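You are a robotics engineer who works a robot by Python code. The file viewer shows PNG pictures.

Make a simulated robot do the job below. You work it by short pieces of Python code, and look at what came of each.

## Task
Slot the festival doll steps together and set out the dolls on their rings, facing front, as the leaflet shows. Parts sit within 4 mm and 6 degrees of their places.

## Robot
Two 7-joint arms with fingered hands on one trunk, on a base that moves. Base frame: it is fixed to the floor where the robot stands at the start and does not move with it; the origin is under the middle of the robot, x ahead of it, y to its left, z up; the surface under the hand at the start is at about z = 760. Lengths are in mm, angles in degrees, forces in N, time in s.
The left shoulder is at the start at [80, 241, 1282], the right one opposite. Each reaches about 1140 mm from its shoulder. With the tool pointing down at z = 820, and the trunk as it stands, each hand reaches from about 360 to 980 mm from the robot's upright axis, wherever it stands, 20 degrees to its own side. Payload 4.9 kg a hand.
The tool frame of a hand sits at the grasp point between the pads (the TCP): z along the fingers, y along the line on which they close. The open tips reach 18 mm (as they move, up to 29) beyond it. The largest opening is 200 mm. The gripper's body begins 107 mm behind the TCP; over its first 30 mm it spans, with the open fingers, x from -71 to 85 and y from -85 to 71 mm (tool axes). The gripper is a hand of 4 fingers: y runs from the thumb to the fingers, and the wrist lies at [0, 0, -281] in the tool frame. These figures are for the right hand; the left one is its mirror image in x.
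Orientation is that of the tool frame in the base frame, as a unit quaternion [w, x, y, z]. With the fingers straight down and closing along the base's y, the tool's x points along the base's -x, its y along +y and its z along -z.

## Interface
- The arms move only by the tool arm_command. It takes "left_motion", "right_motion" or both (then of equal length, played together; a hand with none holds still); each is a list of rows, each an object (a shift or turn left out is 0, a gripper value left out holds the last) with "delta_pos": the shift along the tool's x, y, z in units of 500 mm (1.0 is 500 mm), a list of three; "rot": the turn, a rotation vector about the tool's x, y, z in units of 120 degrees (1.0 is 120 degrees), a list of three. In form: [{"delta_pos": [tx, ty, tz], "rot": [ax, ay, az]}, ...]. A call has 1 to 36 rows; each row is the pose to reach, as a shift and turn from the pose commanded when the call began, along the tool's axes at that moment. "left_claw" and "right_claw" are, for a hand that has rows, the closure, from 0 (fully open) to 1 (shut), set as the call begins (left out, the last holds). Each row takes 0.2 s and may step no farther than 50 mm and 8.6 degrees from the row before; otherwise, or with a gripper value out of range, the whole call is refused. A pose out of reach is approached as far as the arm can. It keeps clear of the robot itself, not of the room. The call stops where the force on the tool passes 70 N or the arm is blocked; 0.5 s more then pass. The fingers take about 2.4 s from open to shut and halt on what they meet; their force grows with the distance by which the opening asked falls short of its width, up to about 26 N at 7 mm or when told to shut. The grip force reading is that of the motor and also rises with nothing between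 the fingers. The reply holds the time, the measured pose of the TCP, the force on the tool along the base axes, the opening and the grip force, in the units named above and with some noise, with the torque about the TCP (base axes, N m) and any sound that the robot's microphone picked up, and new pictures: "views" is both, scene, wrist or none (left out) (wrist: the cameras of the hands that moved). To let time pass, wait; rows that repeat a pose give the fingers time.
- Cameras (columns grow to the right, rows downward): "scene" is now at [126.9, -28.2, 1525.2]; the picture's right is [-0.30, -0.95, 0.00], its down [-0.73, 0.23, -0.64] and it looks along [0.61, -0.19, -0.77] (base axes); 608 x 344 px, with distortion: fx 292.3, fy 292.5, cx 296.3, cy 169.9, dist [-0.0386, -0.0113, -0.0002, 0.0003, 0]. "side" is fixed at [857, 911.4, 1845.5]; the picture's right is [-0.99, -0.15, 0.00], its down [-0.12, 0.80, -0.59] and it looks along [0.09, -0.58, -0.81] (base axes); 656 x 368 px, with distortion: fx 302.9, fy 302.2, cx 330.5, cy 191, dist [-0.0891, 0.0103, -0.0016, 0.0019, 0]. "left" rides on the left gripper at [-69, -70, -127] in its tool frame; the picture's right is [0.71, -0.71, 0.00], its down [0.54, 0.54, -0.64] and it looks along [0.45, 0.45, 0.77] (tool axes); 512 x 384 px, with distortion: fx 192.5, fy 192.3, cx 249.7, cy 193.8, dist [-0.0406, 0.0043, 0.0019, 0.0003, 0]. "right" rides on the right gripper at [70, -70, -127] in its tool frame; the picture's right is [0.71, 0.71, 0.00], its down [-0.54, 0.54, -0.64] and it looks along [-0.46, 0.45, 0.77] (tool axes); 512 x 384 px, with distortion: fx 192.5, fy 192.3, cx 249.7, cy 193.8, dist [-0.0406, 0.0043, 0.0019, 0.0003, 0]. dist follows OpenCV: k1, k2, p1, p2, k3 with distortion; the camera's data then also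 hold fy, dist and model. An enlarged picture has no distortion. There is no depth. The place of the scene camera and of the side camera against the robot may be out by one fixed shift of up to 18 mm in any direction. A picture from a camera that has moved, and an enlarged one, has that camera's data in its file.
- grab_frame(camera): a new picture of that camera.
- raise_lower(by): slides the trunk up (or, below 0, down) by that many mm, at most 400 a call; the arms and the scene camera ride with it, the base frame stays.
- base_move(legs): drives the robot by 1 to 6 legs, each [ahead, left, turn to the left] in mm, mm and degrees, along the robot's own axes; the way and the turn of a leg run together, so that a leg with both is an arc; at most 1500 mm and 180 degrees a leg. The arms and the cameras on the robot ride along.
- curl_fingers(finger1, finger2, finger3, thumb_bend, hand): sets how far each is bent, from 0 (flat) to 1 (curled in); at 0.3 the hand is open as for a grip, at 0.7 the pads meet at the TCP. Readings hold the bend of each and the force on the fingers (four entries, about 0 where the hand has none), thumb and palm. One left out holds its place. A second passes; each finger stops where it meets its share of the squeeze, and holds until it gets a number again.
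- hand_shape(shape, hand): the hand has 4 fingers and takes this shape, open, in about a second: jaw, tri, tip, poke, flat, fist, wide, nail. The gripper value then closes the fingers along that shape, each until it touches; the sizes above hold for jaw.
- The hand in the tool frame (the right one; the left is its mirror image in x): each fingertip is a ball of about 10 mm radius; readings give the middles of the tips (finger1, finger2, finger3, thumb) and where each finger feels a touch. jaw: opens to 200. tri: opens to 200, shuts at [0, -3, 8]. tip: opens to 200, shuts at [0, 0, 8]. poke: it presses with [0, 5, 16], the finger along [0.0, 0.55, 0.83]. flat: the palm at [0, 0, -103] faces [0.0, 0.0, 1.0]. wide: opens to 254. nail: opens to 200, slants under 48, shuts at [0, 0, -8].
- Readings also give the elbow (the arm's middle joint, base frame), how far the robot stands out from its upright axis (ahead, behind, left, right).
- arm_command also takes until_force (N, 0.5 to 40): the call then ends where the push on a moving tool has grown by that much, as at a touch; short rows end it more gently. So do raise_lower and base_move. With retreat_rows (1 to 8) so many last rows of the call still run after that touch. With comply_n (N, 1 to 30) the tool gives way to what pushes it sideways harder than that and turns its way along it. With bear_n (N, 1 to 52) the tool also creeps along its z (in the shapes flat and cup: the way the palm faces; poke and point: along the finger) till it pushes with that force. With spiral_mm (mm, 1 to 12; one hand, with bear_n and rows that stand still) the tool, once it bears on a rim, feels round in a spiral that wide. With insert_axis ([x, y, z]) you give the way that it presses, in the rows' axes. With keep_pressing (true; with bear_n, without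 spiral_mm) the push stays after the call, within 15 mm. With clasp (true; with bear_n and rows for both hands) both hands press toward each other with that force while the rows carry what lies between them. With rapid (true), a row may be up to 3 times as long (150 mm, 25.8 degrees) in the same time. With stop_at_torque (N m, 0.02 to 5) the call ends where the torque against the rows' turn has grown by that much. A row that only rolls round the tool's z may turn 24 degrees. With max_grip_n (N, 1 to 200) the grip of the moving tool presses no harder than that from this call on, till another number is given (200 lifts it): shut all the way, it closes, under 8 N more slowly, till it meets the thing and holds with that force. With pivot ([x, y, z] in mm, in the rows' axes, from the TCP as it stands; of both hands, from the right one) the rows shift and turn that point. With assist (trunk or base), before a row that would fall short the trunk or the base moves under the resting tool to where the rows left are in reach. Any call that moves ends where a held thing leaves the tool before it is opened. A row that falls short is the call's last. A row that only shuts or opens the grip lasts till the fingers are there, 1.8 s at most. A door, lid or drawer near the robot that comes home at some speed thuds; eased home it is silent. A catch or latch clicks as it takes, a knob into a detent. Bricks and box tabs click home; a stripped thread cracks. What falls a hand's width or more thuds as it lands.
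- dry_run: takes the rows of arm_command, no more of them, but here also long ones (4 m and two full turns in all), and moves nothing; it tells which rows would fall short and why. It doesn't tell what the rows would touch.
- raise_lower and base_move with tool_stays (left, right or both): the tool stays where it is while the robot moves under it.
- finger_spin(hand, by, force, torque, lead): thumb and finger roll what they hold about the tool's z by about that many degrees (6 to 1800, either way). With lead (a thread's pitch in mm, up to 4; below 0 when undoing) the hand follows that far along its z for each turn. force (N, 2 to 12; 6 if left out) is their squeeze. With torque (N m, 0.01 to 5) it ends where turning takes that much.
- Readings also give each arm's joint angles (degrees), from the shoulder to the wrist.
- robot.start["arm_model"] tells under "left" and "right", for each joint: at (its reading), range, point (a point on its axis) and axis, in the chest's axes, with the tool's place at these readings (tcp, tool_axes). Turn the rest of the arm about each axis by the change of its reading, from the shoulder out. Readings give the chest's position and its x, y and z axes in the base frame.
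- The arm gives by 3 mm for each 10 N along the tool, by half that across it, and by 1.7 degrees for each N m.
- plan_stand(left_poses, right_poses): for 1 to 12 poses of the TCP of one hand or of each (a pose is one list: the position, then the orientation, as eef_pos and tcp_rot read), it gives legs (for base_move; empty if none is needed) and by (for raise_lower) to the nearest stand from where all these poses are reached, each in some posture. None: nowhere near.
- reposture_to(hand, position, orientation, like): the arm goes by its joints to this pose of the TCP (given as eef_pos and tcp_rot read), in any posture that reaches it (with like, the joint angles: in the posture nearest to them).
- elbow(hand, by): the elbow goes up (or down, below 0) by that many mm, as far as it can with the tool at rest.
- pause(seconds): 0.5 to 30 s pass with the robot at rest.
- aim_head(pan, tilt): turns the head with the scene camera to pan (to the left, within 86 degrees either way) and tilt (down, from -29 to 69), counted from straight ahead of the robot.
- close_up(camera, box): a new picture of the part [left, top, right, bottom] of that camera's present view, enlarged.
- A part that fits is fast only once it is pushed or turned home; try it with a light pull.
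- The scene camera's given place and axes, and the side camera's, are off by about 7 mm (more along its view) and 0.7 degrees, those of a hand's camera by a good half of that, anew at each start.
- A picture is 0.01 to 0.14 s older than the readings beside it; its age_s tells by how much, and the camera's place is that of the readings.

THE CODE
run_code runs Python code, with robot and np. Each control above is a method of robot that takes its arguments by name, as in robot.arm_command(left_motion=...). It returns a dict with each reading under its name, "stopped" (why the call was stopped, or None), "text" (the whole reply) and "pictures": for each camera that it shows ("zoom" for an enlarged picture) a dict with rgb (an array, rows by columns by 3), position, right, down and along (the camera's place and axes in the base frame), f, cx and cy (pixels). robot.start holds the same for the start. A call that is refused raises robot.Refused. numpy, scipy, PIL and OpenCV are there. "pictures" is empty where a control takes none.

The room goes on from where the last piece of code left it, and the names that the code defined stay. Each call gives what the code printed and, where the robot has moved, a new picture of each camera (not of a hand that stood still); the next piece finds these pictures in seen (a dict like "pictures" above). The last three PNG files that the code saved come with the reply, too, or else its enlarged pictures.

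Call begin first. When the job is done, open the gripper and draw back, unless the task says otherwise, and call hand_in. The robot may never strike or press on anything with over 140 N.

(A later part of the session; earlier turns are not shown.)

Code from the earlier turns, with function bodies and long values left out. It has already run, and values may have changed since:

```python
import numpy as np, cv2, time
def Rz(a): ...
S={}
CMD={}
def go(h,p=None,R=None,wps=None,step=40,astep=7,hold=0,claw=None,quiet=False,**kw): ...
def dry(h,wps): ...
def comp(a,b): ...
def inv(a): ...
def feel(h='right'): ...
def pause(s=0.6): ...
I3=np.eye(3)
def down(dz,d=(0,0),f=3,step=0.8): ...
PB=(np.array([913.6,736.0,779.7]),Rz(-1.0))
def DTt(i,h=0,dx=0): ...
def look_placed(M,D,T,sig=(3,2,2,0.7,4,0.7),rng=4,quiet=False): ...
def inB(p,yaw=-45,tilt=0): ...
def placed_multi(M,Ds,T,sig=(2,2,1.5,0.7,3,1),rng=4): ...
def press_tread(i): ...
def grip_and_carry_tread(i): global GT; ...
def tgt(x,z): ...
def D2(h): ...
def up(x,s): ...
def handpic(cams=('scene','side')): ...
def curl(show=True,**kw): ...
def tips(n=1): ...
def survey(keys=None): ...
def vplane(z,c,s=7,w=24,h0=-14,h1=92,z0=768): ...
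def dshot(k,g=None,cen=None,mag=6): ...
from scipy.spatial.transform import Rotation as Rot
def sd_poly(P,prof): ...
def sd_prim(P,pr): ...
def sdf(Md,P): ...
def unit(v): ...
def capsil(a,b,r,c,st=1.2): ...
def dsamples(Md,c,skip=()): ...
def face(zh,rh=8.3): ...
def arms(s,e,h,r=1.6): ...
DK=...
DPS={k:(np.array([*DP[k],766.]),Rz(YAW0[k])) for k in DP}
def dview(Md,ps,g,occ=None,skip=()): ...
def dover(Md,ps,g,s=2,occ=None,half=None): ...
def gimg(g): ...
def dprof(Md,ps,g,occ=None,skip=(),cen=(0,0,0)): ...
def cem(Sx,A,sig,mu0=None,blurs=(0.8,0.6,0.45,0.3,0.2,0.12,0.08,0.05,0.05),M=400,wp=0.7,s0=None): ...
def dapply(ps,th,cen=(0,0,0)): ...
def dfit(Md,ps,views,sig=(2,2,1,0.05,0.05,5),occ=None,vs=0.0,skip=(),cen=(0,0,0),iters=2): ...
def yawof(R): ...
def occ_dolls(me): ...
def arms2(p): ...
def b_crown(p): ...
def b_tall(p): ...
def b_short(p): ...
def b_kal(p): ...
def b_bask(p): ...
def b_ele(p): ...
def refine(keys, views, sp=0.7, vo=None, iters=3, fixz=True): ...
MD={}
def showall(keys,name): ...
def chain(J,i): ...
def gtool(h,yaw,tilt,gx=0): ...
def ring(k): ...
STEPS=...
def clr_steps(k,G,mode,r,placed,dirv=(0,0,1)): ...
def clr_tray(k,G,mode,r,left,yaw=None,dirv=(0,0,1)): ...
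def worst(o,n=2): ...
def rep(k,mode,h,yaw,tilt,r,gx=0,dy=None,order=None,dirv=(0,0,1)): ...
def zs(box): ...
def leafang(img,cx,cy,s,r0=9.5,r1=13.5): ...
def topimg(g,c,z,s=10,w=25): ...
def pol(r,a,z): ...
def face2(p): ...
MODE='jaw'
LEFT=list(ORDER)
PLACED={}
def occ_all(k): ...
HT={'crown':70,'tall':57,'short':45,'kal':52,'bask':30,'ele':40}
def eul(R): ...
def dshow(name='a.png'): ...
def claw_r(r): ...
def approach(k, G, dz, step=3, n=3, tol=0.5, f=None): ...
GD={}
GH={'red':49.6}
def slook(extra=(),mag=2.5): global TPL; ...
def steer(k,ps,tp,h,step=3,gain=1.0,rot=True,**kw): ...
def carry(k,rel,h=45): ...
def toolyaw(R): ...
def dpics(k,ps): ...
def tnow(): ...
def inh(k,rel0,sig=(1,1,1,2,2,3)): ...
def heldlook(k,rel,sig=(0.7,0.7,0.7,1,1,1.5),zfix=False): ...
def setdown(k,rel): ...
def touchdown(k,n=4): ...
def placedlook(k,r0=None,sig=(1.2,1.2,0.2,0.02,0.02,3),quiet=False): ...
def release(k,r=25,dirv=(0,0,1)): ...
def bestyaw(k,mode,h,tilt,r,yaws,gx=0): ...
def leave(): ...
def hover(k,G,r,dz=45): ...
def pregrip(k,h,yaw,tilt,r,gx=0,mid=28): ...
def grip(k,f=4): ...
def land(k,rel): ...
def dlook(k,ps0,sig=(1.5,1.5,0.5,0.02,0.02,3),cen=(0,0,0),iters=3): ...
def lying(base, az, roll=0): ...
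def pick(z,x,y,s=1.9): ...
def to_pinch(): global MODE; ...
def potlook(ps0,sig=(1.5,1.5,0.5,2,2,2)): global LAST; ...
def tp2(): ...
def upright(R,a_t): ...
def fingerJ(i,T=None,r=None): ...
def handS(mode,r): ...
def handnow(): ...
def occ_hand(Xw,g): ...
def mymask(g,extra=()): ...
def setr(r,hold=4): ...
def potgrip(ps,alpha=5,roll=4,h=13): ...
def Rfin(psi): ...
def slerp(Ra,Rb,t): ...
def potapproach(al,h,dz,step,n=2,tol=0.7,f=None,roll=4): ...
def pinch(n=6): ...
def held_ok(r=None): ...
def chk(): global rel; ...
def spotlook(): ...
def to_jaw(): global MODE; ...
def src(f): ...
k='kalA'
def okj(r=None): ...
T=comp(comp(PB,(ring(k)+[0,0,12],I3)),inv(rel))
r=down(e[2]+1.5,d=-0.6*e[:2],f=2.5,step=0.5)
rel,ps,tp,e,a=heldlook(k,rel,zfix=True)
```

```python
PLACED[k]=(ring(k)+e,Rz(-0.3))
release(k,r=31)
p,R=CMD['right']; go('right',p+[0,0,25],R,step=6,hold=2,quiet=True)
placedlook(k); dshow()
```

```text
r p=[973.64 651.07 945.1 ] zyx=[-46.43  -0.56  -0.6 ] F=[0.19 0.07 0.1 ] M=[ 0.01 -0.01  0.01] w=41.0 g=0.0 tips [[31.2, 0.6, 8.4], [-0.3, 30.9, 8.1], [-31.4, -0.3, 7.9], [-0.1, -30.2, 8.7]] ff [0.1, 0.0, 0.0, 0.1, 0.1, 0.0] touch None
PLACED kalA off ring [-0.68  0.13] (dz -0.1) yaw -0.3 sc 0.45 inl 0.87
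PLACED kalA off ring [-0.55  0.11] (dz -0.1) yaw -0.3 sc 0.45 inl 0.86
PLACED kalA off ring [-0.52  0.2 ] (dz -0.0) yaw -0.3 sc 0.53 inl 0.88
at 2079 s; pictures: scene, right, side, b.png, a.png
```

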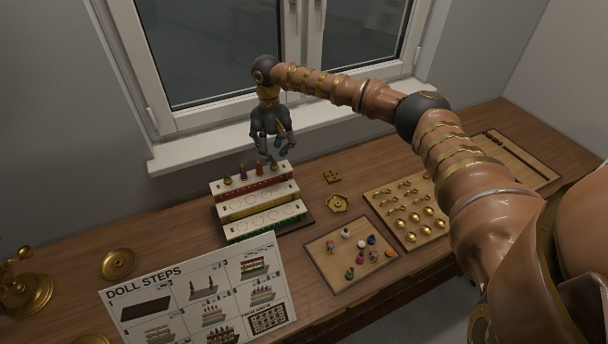

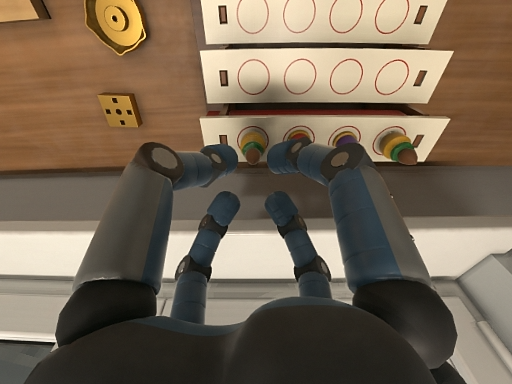

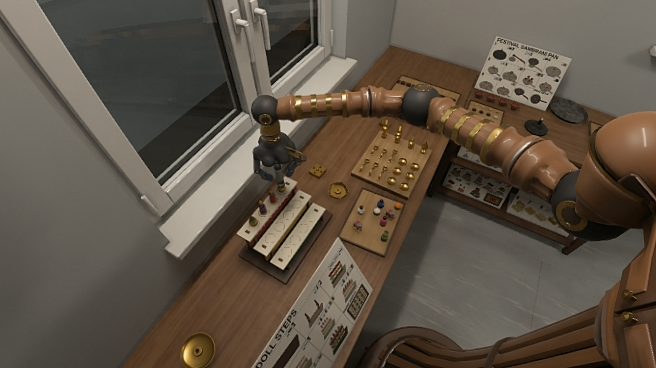

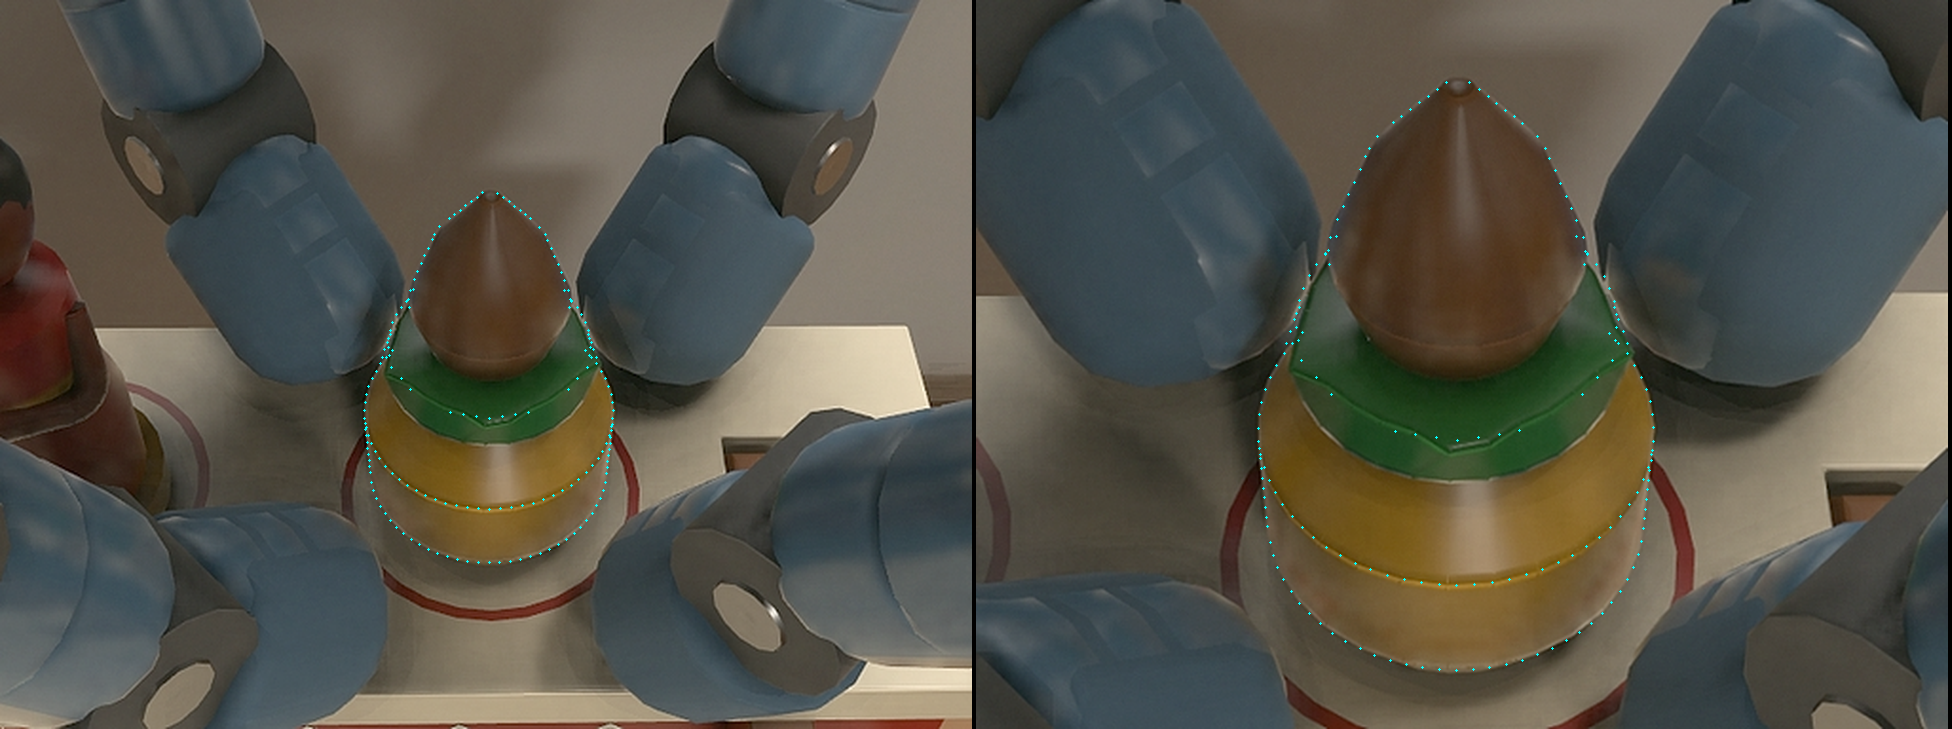

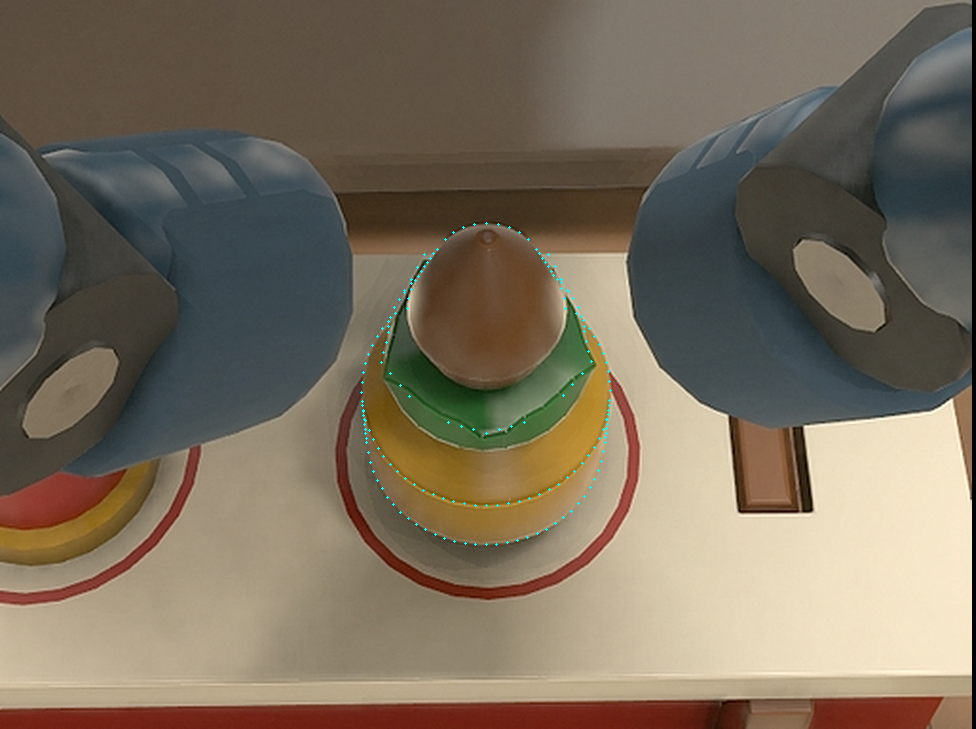

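```python
print(LEFT, list(PLACED))
for order in (['eleA','pink','eleB','green'],['pink','eleA','eleB','green']):
    O=list(PLACED)+order+['obask','blue','wbask','white']; print(order)
    for k in order:
        if DK[k]=='ele':
            for tilt in (8,12,16):
                for r in (25.5,27): rep(k,'pinch',25,-90,tilt,r,gx=5.5,order=O)
        else: rep(k,'jaw',47.6,-45,15,24,order=O)
```

```text
['eleA', 'pink', 'eleB', 'green', 'obask', 'blue', 'wbask', 'white'] ['red', 'purple', 'kalB', 'kalA']
['eleA', 'pink', 'eleB', 'green']
eleA pinch h 25 yaw -90 tilt 8 dy None | tray: floor 13.5 white 27.2 | steps: kalB 6.6 steps 13.5
eleA pinch h 25 yaw -90 tilt 8 dy None | tray: floor 13.5 white 26.3 | steps: kalB 6.6 steps 13.5
eleA pinch h 25 yaw -90 tilt 12 dy None | tray: floor 9.3 green 25.6 | steps: kalB 11.2 steps 13.5
eleA pinch h 25 yaw -90 tilt 12 dy None | tray: floor 9.3 green 25.6 | steps: kalB 11.2 steps 13.5
eleA pinch h 25 yaw -90 tilt 16 dy None | tray: floor -1.5 green 23.6 | steps: steps 13.5 kalB 15.9
eleA pinch h 25 yaw -90 tilt 16 dy None | tray: floor -1.5 green 23.6 | steps: steps 13.5 kalB 15.9
pink jaw h 47.6 yaw -45 tilt 15 dy None | tray: eleB 1.8 wbask 15.1 | steps: steps 6.7 red 14.5
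eleB pinch h 25 yaw -90 tilt 8 dy None | tray: obask 4.0 floor 13.5 | steps: kalA 6.6 steps 13.5
eleB pinch h 25 yaw -90 tilt 8 dy None | tray: obask 2.9 floor 13.5 | steps: kalA 6.6 steps 13.5
eleB pinch h 25 yaw -90 tilt 12 dy None | tray: obask 3.9 floor 9.3 | steps: kalA 11.2 steps 13.5
eleB pinch h 25 yaw -90 tilt 12 dy None | tray: obask 2.8 floor 9.3 | steps: kalA 11.2 steps 13.5
eleB pinch h 25 yaw -90 tilt 16 dy None | tray: floor -1.5 obask 3.9 | steps: steps 13.5 kalA 15.9
eleB pinch h 25 yaw -90 tilt 16 dy None | tray: floor -1.5 obask 2.7 | steps: steps 13.5 kalA 15.9
green jaw h 47.6 yaw -45 tilt 15 dy None | tray: floor 31.7 wbask 74.8 | steps: steps 6.7 purple 12.1
['pink', 'eleA', 'eleB', 'green']
pink jaw h 47.6 yaw -45 tilt 15 dy None | tray: eleB 1.8 wbask 15.1 | steps: steps 6.7 red 14.5
eleA pinch h 25 yaw -90 tilt 8 dy None | tray: floor 13.5 white 27.2 | steps: pink -9.4 kalB 6.6
eleA pinch h 25 yaw -90 tilt 8 dy None | tray: floor 13.5 white 26.3 | steps: pink -10.3 kalB 6.6
eleA pinch h 25 yaw -90 tilt 12 dy None | tray: floor 9.3 green 25.6 | steps: pink -9.4 kalB 11.2
eleA pinch h 25 yaw -90 tilt 12 dy None | tray: floor 9.3 green 25.6 | steps: pink -10.3 kalB 11.2
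eleA pinch h 25 yaw -90 tilt 16 dy None | tray: floor -1.5 green 23.6 | steps: pink -9.1 steps 13.5
eleA pinch h 25 yaw -90 tilt 16 dy None | tray: floor -1.5 green 23.6 | steps: pink -9.9 steps 13.5
eleB pinch h 25 yaw -90 tilt 8 dy None | tray: obask 4.0 floor 13.5 | steps: kalA 6.6 steps 13.5
eleB pinch h 25 yaw -90 tilt 8 dy None | tray: obask 2.9 floor 13.5 | steps: kalA 6.6 steps 13.5
eleB pinch h 25 yaw -90 tilt 12 dy None | tray: obask 3.9 floor 9.3 | steps: kalA 11.2 steps 13.5
eleB pinch h 25 yaw -90 tilt 12 dy None | tray: obask 2.8 floor 9.3 | steps: kalA 11.2 steps 13.5
eleB pinch h 25 yaw -90 tilt 16 dy None | tray: floor -1.5 obask 3.9 | steps: steps 13.5 kalA 15.9
eleB pinch h 25 yaw -90 tilt 16 dy None | tray: floor -1.5 obask 2.7 | steps: steps 13.5 kalA 15.9
green jaw h 47.6 yaw -45 tilt 15 dy None | tray: floor 31.7 wbask 74.8 | steps: steps 6.7 purple 12.1
at 2079 s; pictures: none, as the robot has not moved
```

```python
def to_pinch(r=27):
    global MODE
    go('right',hold=1,max_grip_n=15,quiet=True)
    curl(finger1=.55,finger3=.55,thumb_bend=0.0)
    for i in range(16):
        if S['right_bend'][-1]<0.015: break
        pause(1)
    print(i,S['right_bend']); curl(finger2=1.0)
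    for i in range(18):
        if S['right_bend'][1]>0.985: break
        pause(1)
    print(i,S['right_bend']); MODE='pinch'; setr(r); feel()
k='eleA'; GD[k]=gtool(25,-90,11,5.5); GH[k]=25
leave()
T=comp(DPS[k],GD[k]); p,R=CMD['right']
go('right',[T[0][0]+20,T[0][1],1010],T[1],step=22,hold=2)
print(S['right_bend'])
to_pinch(27)
```

```text
r p=[ 711.47  571.72 1009.6 ] zyx=[-109.    -10.75   -3.49] F=[ 0.92 -0.2   0.  ] M=[-0.    0.01  0.01] w=41.0 g=0.1
[0.62, 0.62, 0.62, 0.62]
{'finger1': 0.55, 'finger3': 0.55, 'thumb_bend': 0.0} dt 1.3 bend [0.55, 0.62, 0.55, 0.49] tips [[47.7, 0.7, 7.7], [-0.3, 30.9, 8.1], [-47.2, -0.4, 7.9], [0.7, -78.5, 12.7]] ff [0.0, 0.1, 0.1, 0.0, 0.1, 0.0] w 76.1 None
15 [0.55, 0.62, 0.55, 0.09]
{'finger2': 1.0} dt 1.3 bend [0.55, 0.75, 0.55, 0.09] tips [[47.7, 0.7, 7.7], [0.2, 3.7, -5.7], [-47.2, -0.4, 7.9], [0.4, -152.8, -19.1]] ff [0.0, 0.1, 0.0, 0.1, 0.0, 0.0] w 146.5 None
3 [0.55, 1.0, 0.55, 0.09]
r p=[ 711.37  571.68 1009.6 ] zyx=[-108.99  -10.67   -3.41] F=[-0.58  0.43  0.3 ] M=[ 0.02 -0.02 -0.01] w=142.1 g=0.2 tips [[27.6, -0.5, 8.7], [-0.4, -25.1, -57.4], [-26.4, 0.2, 8.8], [0.4, -152.8, -19.1]] ff [0.0, 0.1, 0.0, 0.1, 0.1, 0.0] touch None
at 2110 s; pictures: scene, right, side
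```

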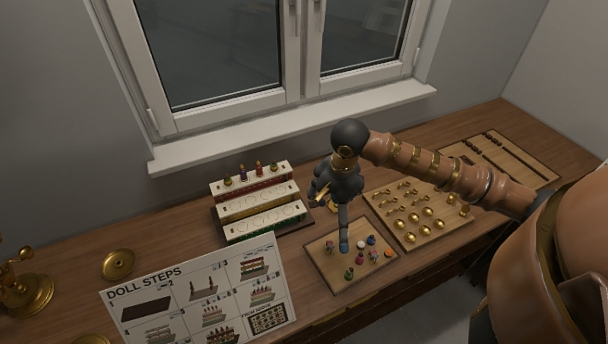

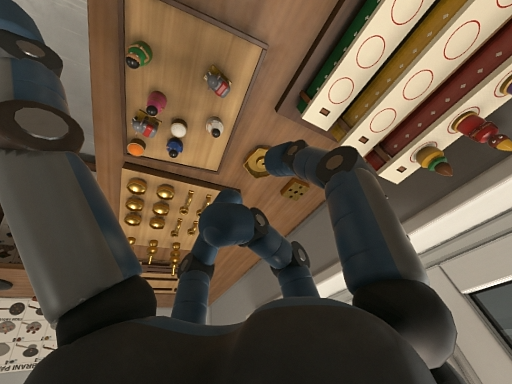

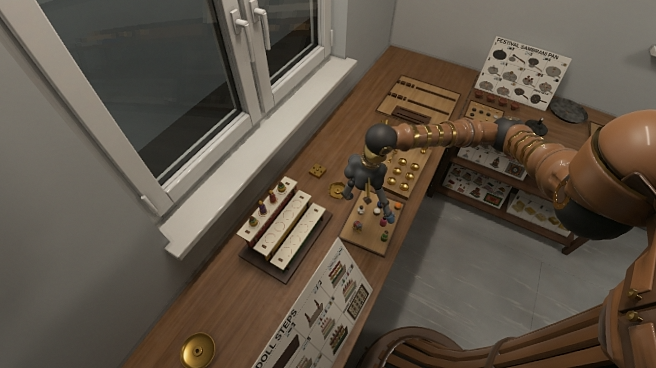

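```python
def to_pinch(r=27):
    global MODE
    go('right',hold=1,max_grip_n=15,quiet=True)
    curl(show=False,finger1=.55,finger3=.55,thumb_bend=0.0)
    for i in range(16):
        if S['right_bend'][-1]<0.1: break
        pause(1)
    curl(show=False,finger2=1.0)
    for i in range(18):
        if S['right_bend'][1]>0.985: break
        pause(1)
    MODE='pinch'; setr(r); print(S['right_bend']); feel()
hover(k,GD[k],27,50)
ok=approach(k,GD[k],28,step=5,n=2,tol=1.0)
feel(); dshow()
```

```text
r p=[688.14 570.89 848.5 ] zyx=[-109.52  -10.49   -3.62] F=[0.43 0.58 0.  ] M=[0.   0.   0.03] w=142.1 g=0.1
joints [84.3, 54.9, -113.5, 116.8, 38.9, -82.5, 60.8]
   eleA at [685.07 572.92 767.58] yaw -19.3 sc 0.42 tool err [  1.13   0.9  -19.28] [-0.05  0.21 -0.07]
   eleA at [684.84 572.28 767.12] yaw -19.1 sc 0.40 tool err [0.35 0.55 0.1 ] [-0.09  0.14  0.08]
r p=[690.02 571.57 827.3 ] zyx=[-109.41  -10.57   -3.53] F=[0.37 0.45 0.2 ] M=[-0.03  0.01  0.02] w=142.2 g=0.0 tips [[27.6, -0.5, 8.7], [-0.4, -25.1, -57.4], [-26.4, 0.2, 8.8], [-0.3, -152.1, -20.0]] ff [0.0, 0.0, 0.0, 0.0, 0.0, 0.0] touch None
at 2116 s; pictures: scene, right, side, a.png
```

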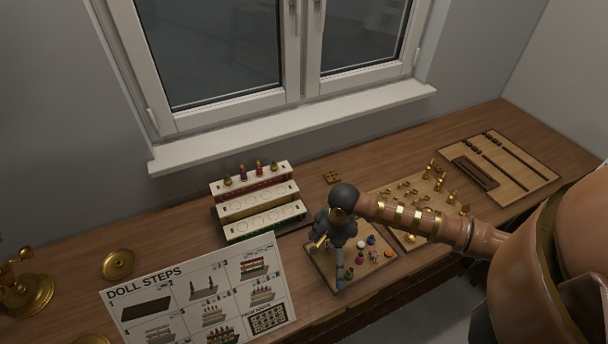

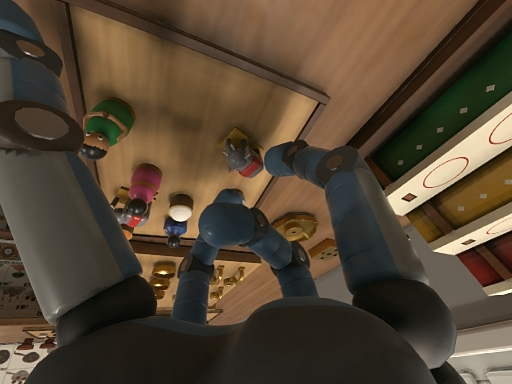

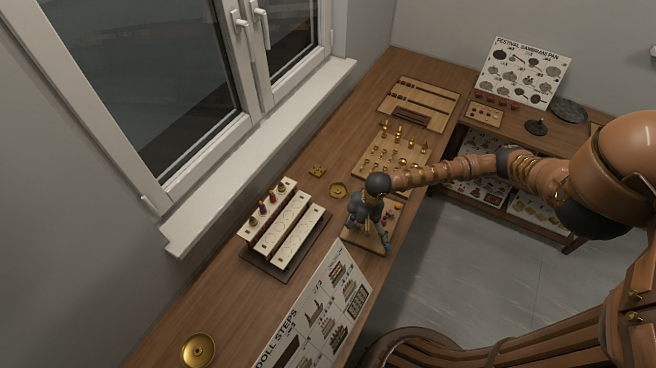

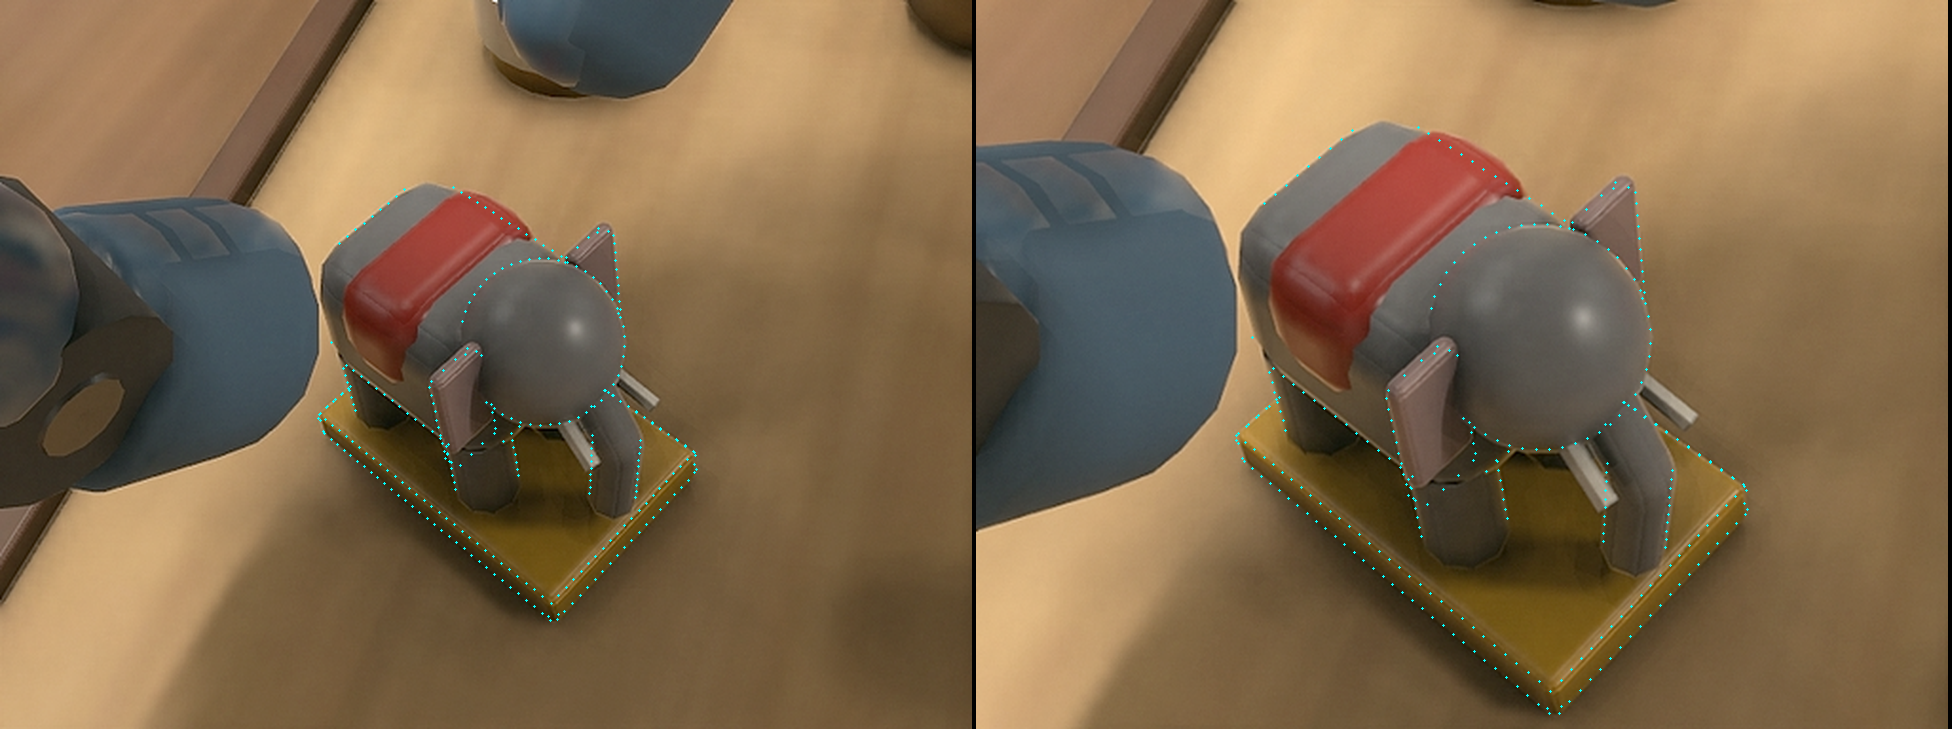

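```python
GD[k]=gtool(24.5,-90,11,4.5); GH[k]=24.5
ok=approach(k,GD[k],12,step=3,n=2,tol=1.2,f=4) and approach(k,GD[k],0,step=1.5,n=3,tol=0.6,f=4)
feel(); dshow()
```

```text
eleA at [684.82 572.3  767.06] yaw -19.1 sc 0.39 tool err [ -0.61   0.9  -16.45] [-0.09  0.14  0.09]
   eleA at [685.17 571.45 766.95] yaw -19.2 sc 0.38 tool err [-0.13 -0.34 -0.56] [0.05 0.2  0.  ]
   eleA at [685.18 571.46 766.99] yaw -19.0 sc 0.38 tool err [ -0.11  -0.32 -12.52] [0.05 0.2  0.11]
   eleA at [686.88 572.54 767.17] yaw -18.9 sc 0.37 tool err [ 1.06 -0.47 -0.29] [-0.03  0.18  0.21]
   eleA at [684.78 573.06 766.55] yaw -19.3 sc 0.37 tool err [-0.33  1.02 -0.06] [-0.07  0.2  -0.13]
   eleA at [684.8  572.84 767.38] yaw -18.8 sc 0.38 tool err [-0.27  0.06  0.2 ] [-0.07  0.08  0.31]
r p=[687.91 573.57 798.5 ] zyx=[-109.52  -10.49   -3.62] F=[-0.66 -0.24 -0.3 ] M=[-0.01  0.01  0.02] w=142.4 g=0.0 tips [[27.6, -0.5, 8.7], [-0.4, -25.1, -57.4], [-26.4, 0.2, 8.8], [-0.3, -152.1, -20.0]] ff [0.1, 0.0, 0.0, 0.0, 0.0, 0.1] touch None
at 2123 s; pictures: scene, right, side, a.png
```

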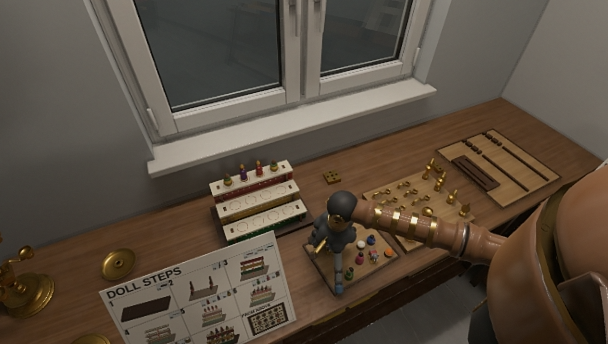

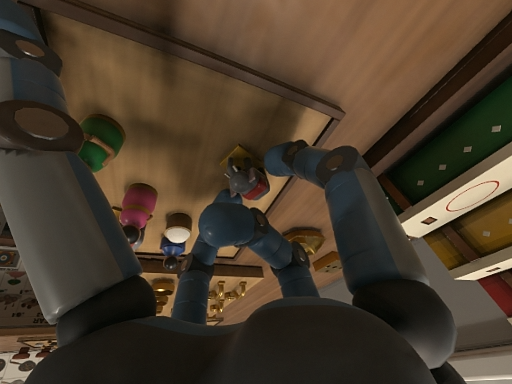

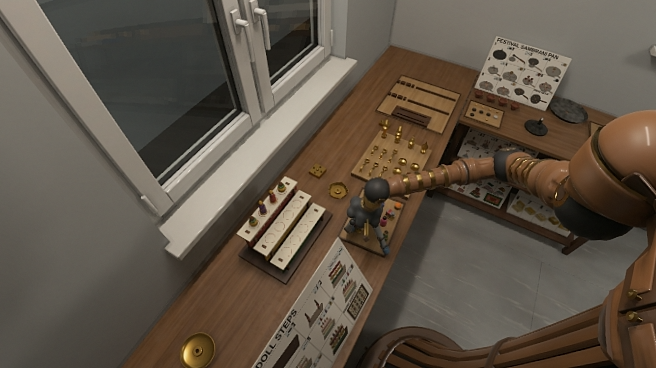

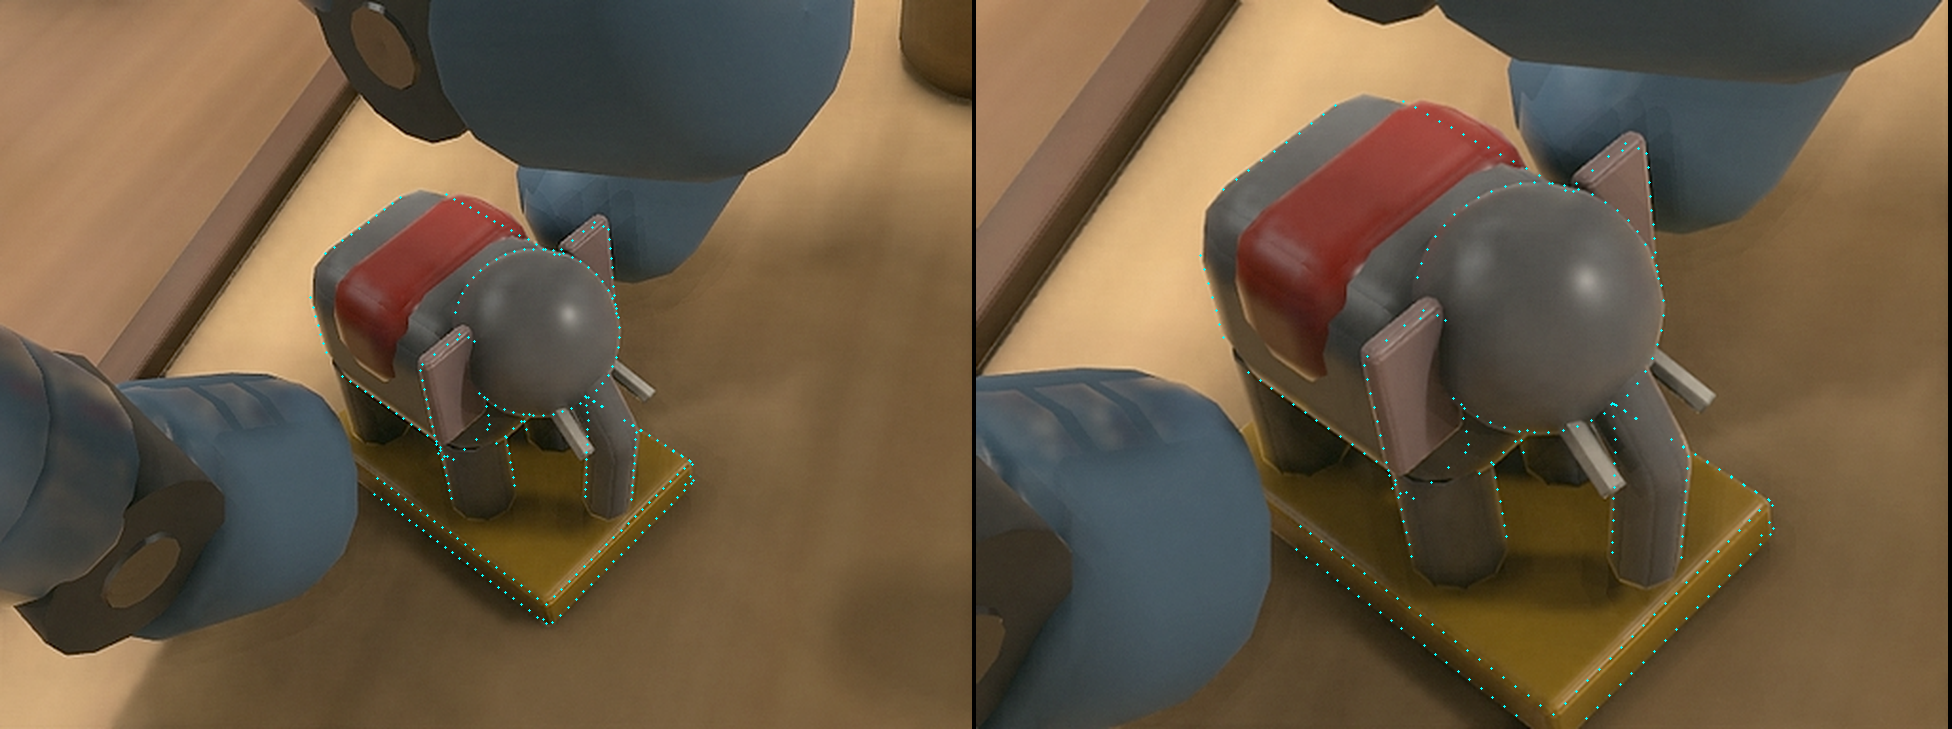

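```python
rel=comp(inv(LAST[3]['tool']),LAST[1]); print(rel[0]+rel[1]@np.array([4.5,0,24.5]))
pinch(4)
rel,ps,tool=inh(k,rel,sig=(1.2,1.2,1.2,2,2,2)); dshow()
```

```text
[-0.04 -0.24  7.75]
   [19.0, 0.0, 12.4] [-19.3, -0.3, 12.9] [2.5, 0.1, 2.5, 0.0, 0.0, 0.0] [-0.9, 0.1, 2.0]
   [19.0, 0.0, 12.4] [-19.3, -0.3, 12.9] [2.4, 0.0, 2.4, 0.0, 0.0, 0.1] [0.6, 0.5, 2.4]
   [19.0, 0.0, 12.4] [-19.3, -0.3, 12.9] [2.5, 0.0, 2.5, 0.0, 0.1, 0.0] [0.3, 0.8, 1.7]
   [19.0, 0.0, 12.4] [-19.3, -0.3, 12.9] [2.6, 0.0, 2.5, 0.0, 0.1, 0.1] [0.5, -1.0, 2.2]
r p=[688.64 572.45 800.8 ] zyx=[-109.52  -10.49   -3.62] F=[ 0.81 -0.77  2.2 ] M=[ 0.   -0.03  0.  ] w=141.5 g=2.3 tips [[19.0, 0.0, 12.4], [-0.4, -25.1, -57.4], [-19.3, -0.3, 12.9], [-0.3, -152.1, -20.0]] ff [2.6, 0.0, 2.5, 0.0, 0.1, 0.1] touch [[10.6, 0.8, 11.9], None, [-11.5, 0.0, 12.8], None]
   in hand: grip point [ 0.35 -4.85  6.83] doll rpy [ -0.18  -0.38 -18.49] base z 768.0 sc 0.38
at 2129 s; pictures: scene, side, a.png
```

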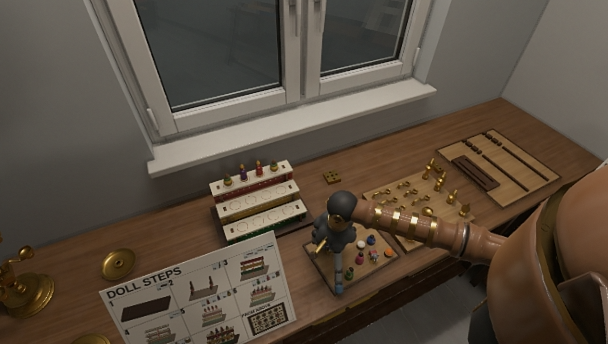

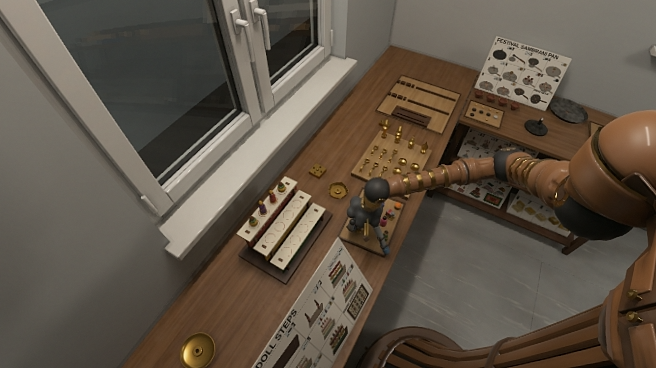

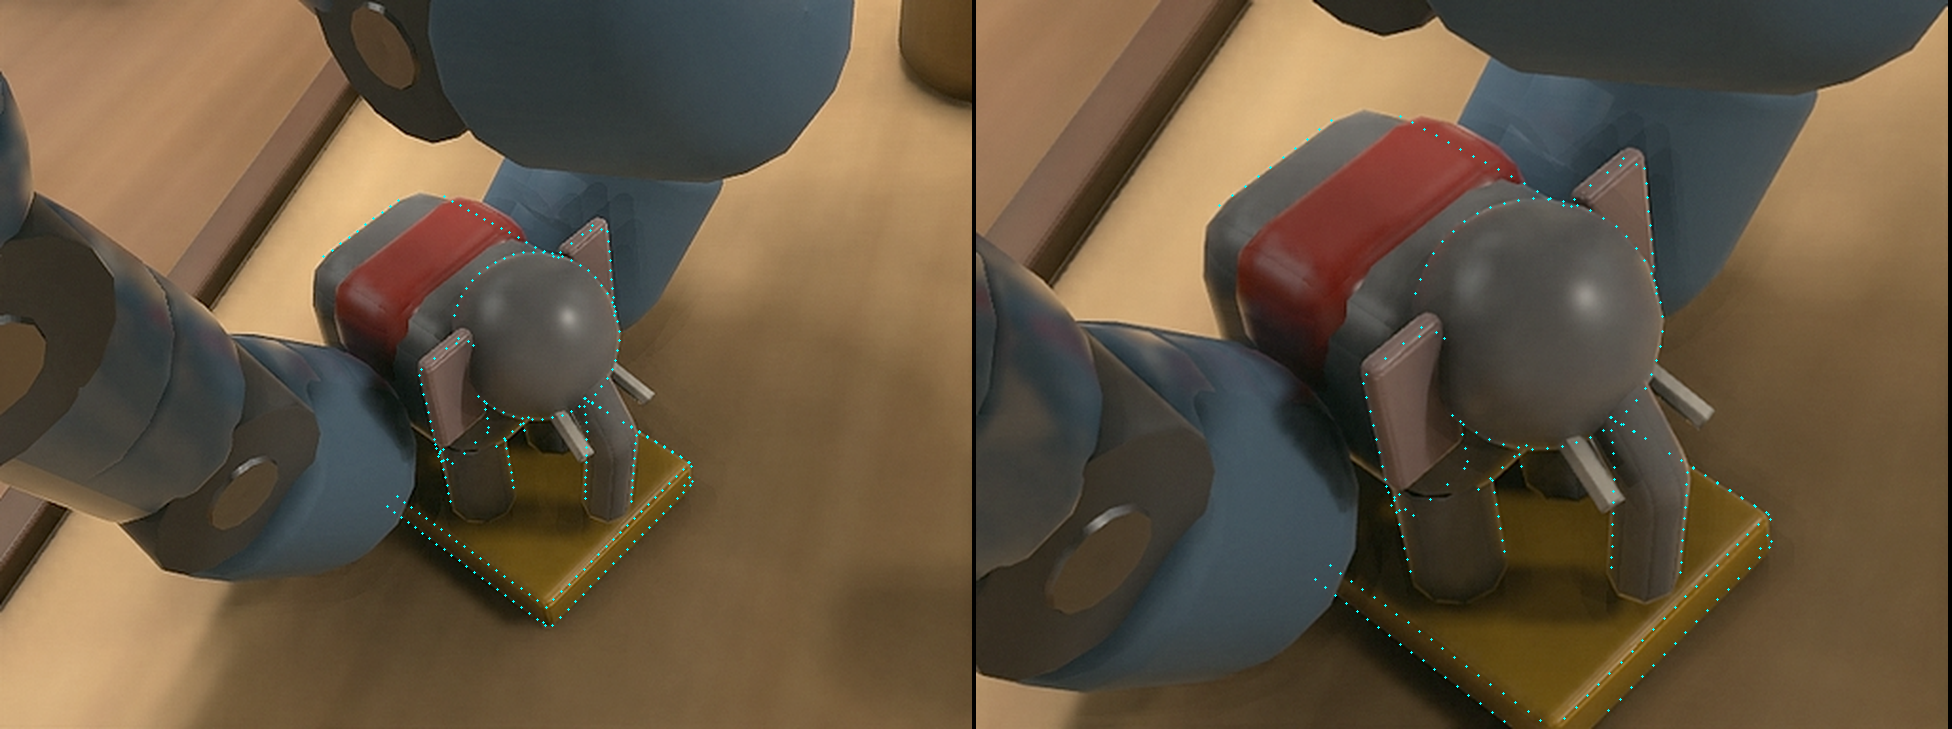

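```python
r=go('right',CMD['right'][0]+[0,0,7],step=0.8,hold=2,quiet=True); held_ok(r); feel()
rel,ps,tool=inh(k,(rel[0]+[0,0,1],rel[1]),sig=(1.5,1.5,1.5,3,3,2)); rel,ps,tool=inh(k,rel,sig=(0.7,0.7,0.7,1.5,1.5,1.5)); dshow()
```

```text
r p=[688.67 573.53 806.4 ] zyx=[-109.52  -10.49   -3.62] F=[-0.5  -0.08  0.3 ] M=[-0.01  0.01  0.  ] w=141.5 g=1.6 tips [[19.0, 0.0, 12.4], [-0.4, -25.1, -57.4], [-19.3, -0.3, 12.9], [-0.3, -152.1, -20.0]] ff [2.1, 0.0, 2.1, 0.0, 0.0, 0.0] touch [[11.5, 0.7, 12.4], None, [-11.6, -0.5, 13.5], None]
   in hand: grip point [ 0.28 -4.93  7.42] doll rpy [ -0.08  -0.89 -18.71] base z 773.4 sc 0.40
   in hand: grip point [ 0.28 -4.93  7.42] doll rpy [ -0.08  -0.89 -18.7 ] base z 773.4 sc 0.40
at 2131 s; pictures: scene, right, side, a.png
```

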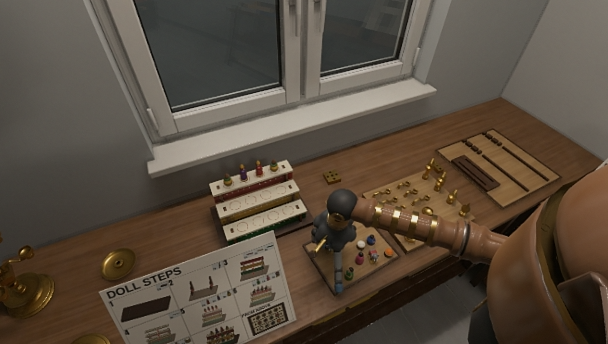

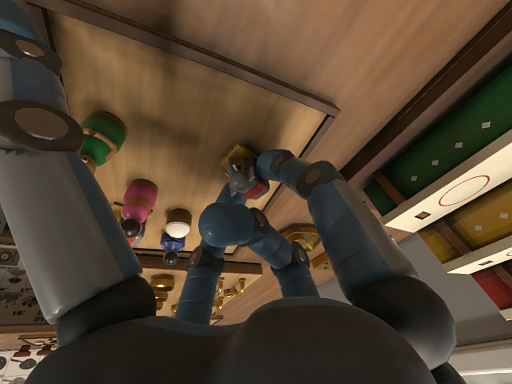

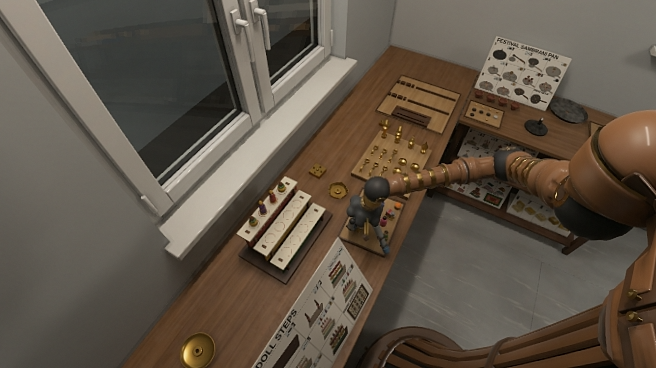

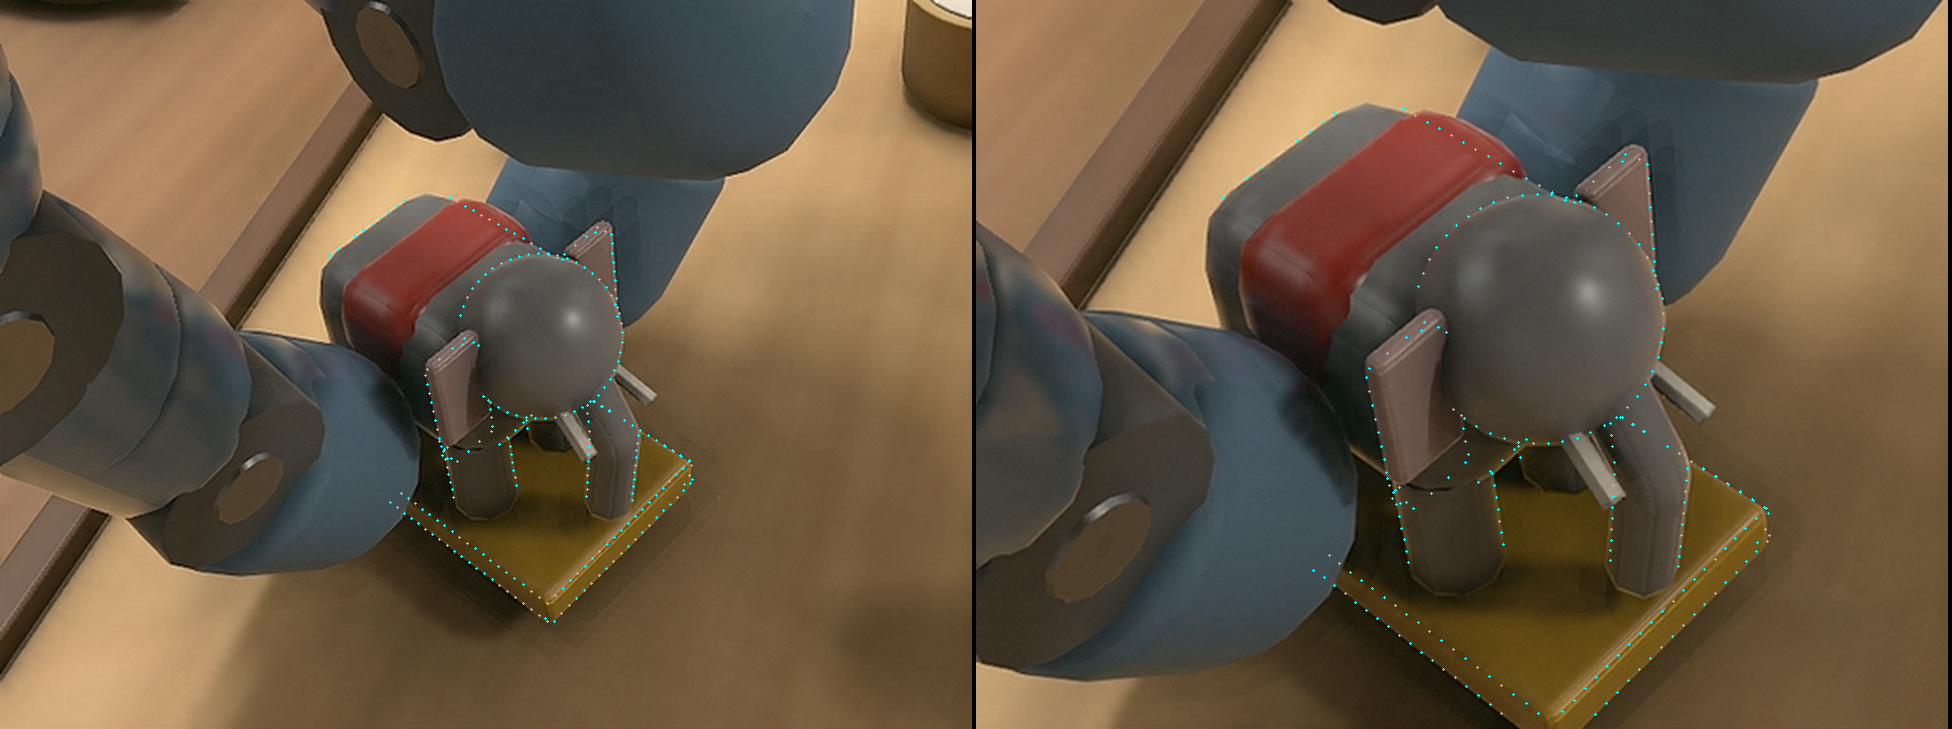

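```python
def dollpts(k):
    H=HT[DK[k]]
    if DK[k]=='ele': return np.array([[x,y,z] for x in(-22,0,20) for y in(-13.5,0,13.5) for z in(0,20,38)],float)
    return np.array([pol(rr,a,z) for a in range(0,360,45) for rr,z in((16,0),(16,H*0.5),(10,H))])
def clr_pose(Tl,k=None,rel=None,r=None):
    P,Rr=handnow() if r is None else handS(MODE,r)
    # the gripper's body and the camera, roughly
    B=np.array([[x,y,z] for x in(-45,0,45) for y in(-45,0,45) for z in(-135,-170)]+[[70,-70,-135]],float); P=np.r_[P,B]; Rr=np.r_[Rr,[28]*(len(B)-1),25]
    if k: Q=dollpts(k)@rel[1].T+rel[0]; P=np.r_[P,Q]; Rr=np.r_[Rr,np.zeros(len(Q))]
    W=P@Tl[1].T+Tl[0]; Pb=(W-PB[0])@PB[1]; o={'steps':(sdf(STEPS,Pb)-Rr).min(),'floor':(W[:,2]-Rr).min()-773}
    for q in PLACED:
        if q!=k: o[q]=(sdf(MD[q],Pb-ring(q))-Rr).min()
    for q in LEFT:
        if q!=k: o[q]=(sdf(MD[q],(W-DPS[q][0])@DPS[q][1])-Rr).min()
    d=np.maximum(np.maximum(np.array([527,768,760])-W,W-np.array([714,1200,1024])),0); o['leaflet']=(np.linalg.norm(d,axis=1)-Rr).min()
    return o
def clr_path(wps,k=None,rel=None,r=None,n=8):
    o={}
    for (p0,R0),(p1,R1) in zip(wps[:-1],wps[1:]):
        dv=Rot.from_matrix(R1@R0.T).as_rotvec(); m=max(n,int(np.linalg.norm(np.array(p1)-p0)/10))
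        for t in np.linspace(0,1,m):
            for q,v in clr_pose((np.array(p0)+t*(np.array(p1)-p0),Rot.from_rotvec(dv*t).as_matrix()@R0),k,rel,r).items(): o[q]=min(o.get(q,1e9),v)
    return o
def cpath(k,rel,h=45,dx=-12,Rk=I3):
    p,R=CMD['right']; T=comp(comp(PB,(ring(k)+[0,0,h],Rk)),inv(rel)); z1=max(p[2]+85,900)
    y0=toolyaw(R); y1=toolyaw(T[1]); n=max(1,int(abs(y1-y0)/60)+1); a=np.array([p[0],p[1],z1]); mid=np.array([min(p[0]+80,770),min(p[1]+30,570),max(z1,T[0][2]-20)])
    w=[(a,R)]+[(a+(mid-a)*(i+1)/n,Rz((y1-y0)*(i+1)/n)@R) for i in range(n)]
    w+=[(np.array([T[0][0]+dx,580,T[0][2]]),T[1]),(T[0]+[dx,0,0],T[1]),T]
    print('path clearance',worst(clr_path(w,k,rel),4)); return w
pause(5); rel,ps,tool=inh(k,rel,sig=(0.7,0.7,0.7,1.5,1.5,1.5))
w=cpath(k,rel,35); print([x[0] for x in w]); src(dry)
```

```text
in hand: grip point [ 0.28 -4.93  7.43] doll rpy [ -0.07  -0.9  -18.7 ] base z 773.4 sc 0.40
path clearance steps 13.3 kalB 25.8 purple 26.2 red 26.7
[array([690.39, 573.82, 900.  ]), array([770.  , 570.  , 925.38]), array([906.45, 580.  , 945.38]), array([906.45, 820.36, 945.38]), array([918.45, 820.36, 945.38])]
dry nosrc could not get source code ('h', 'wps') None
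at 2136 s; pictures: scene, side, 3219_zoom.png, 3220_zoom.png
```

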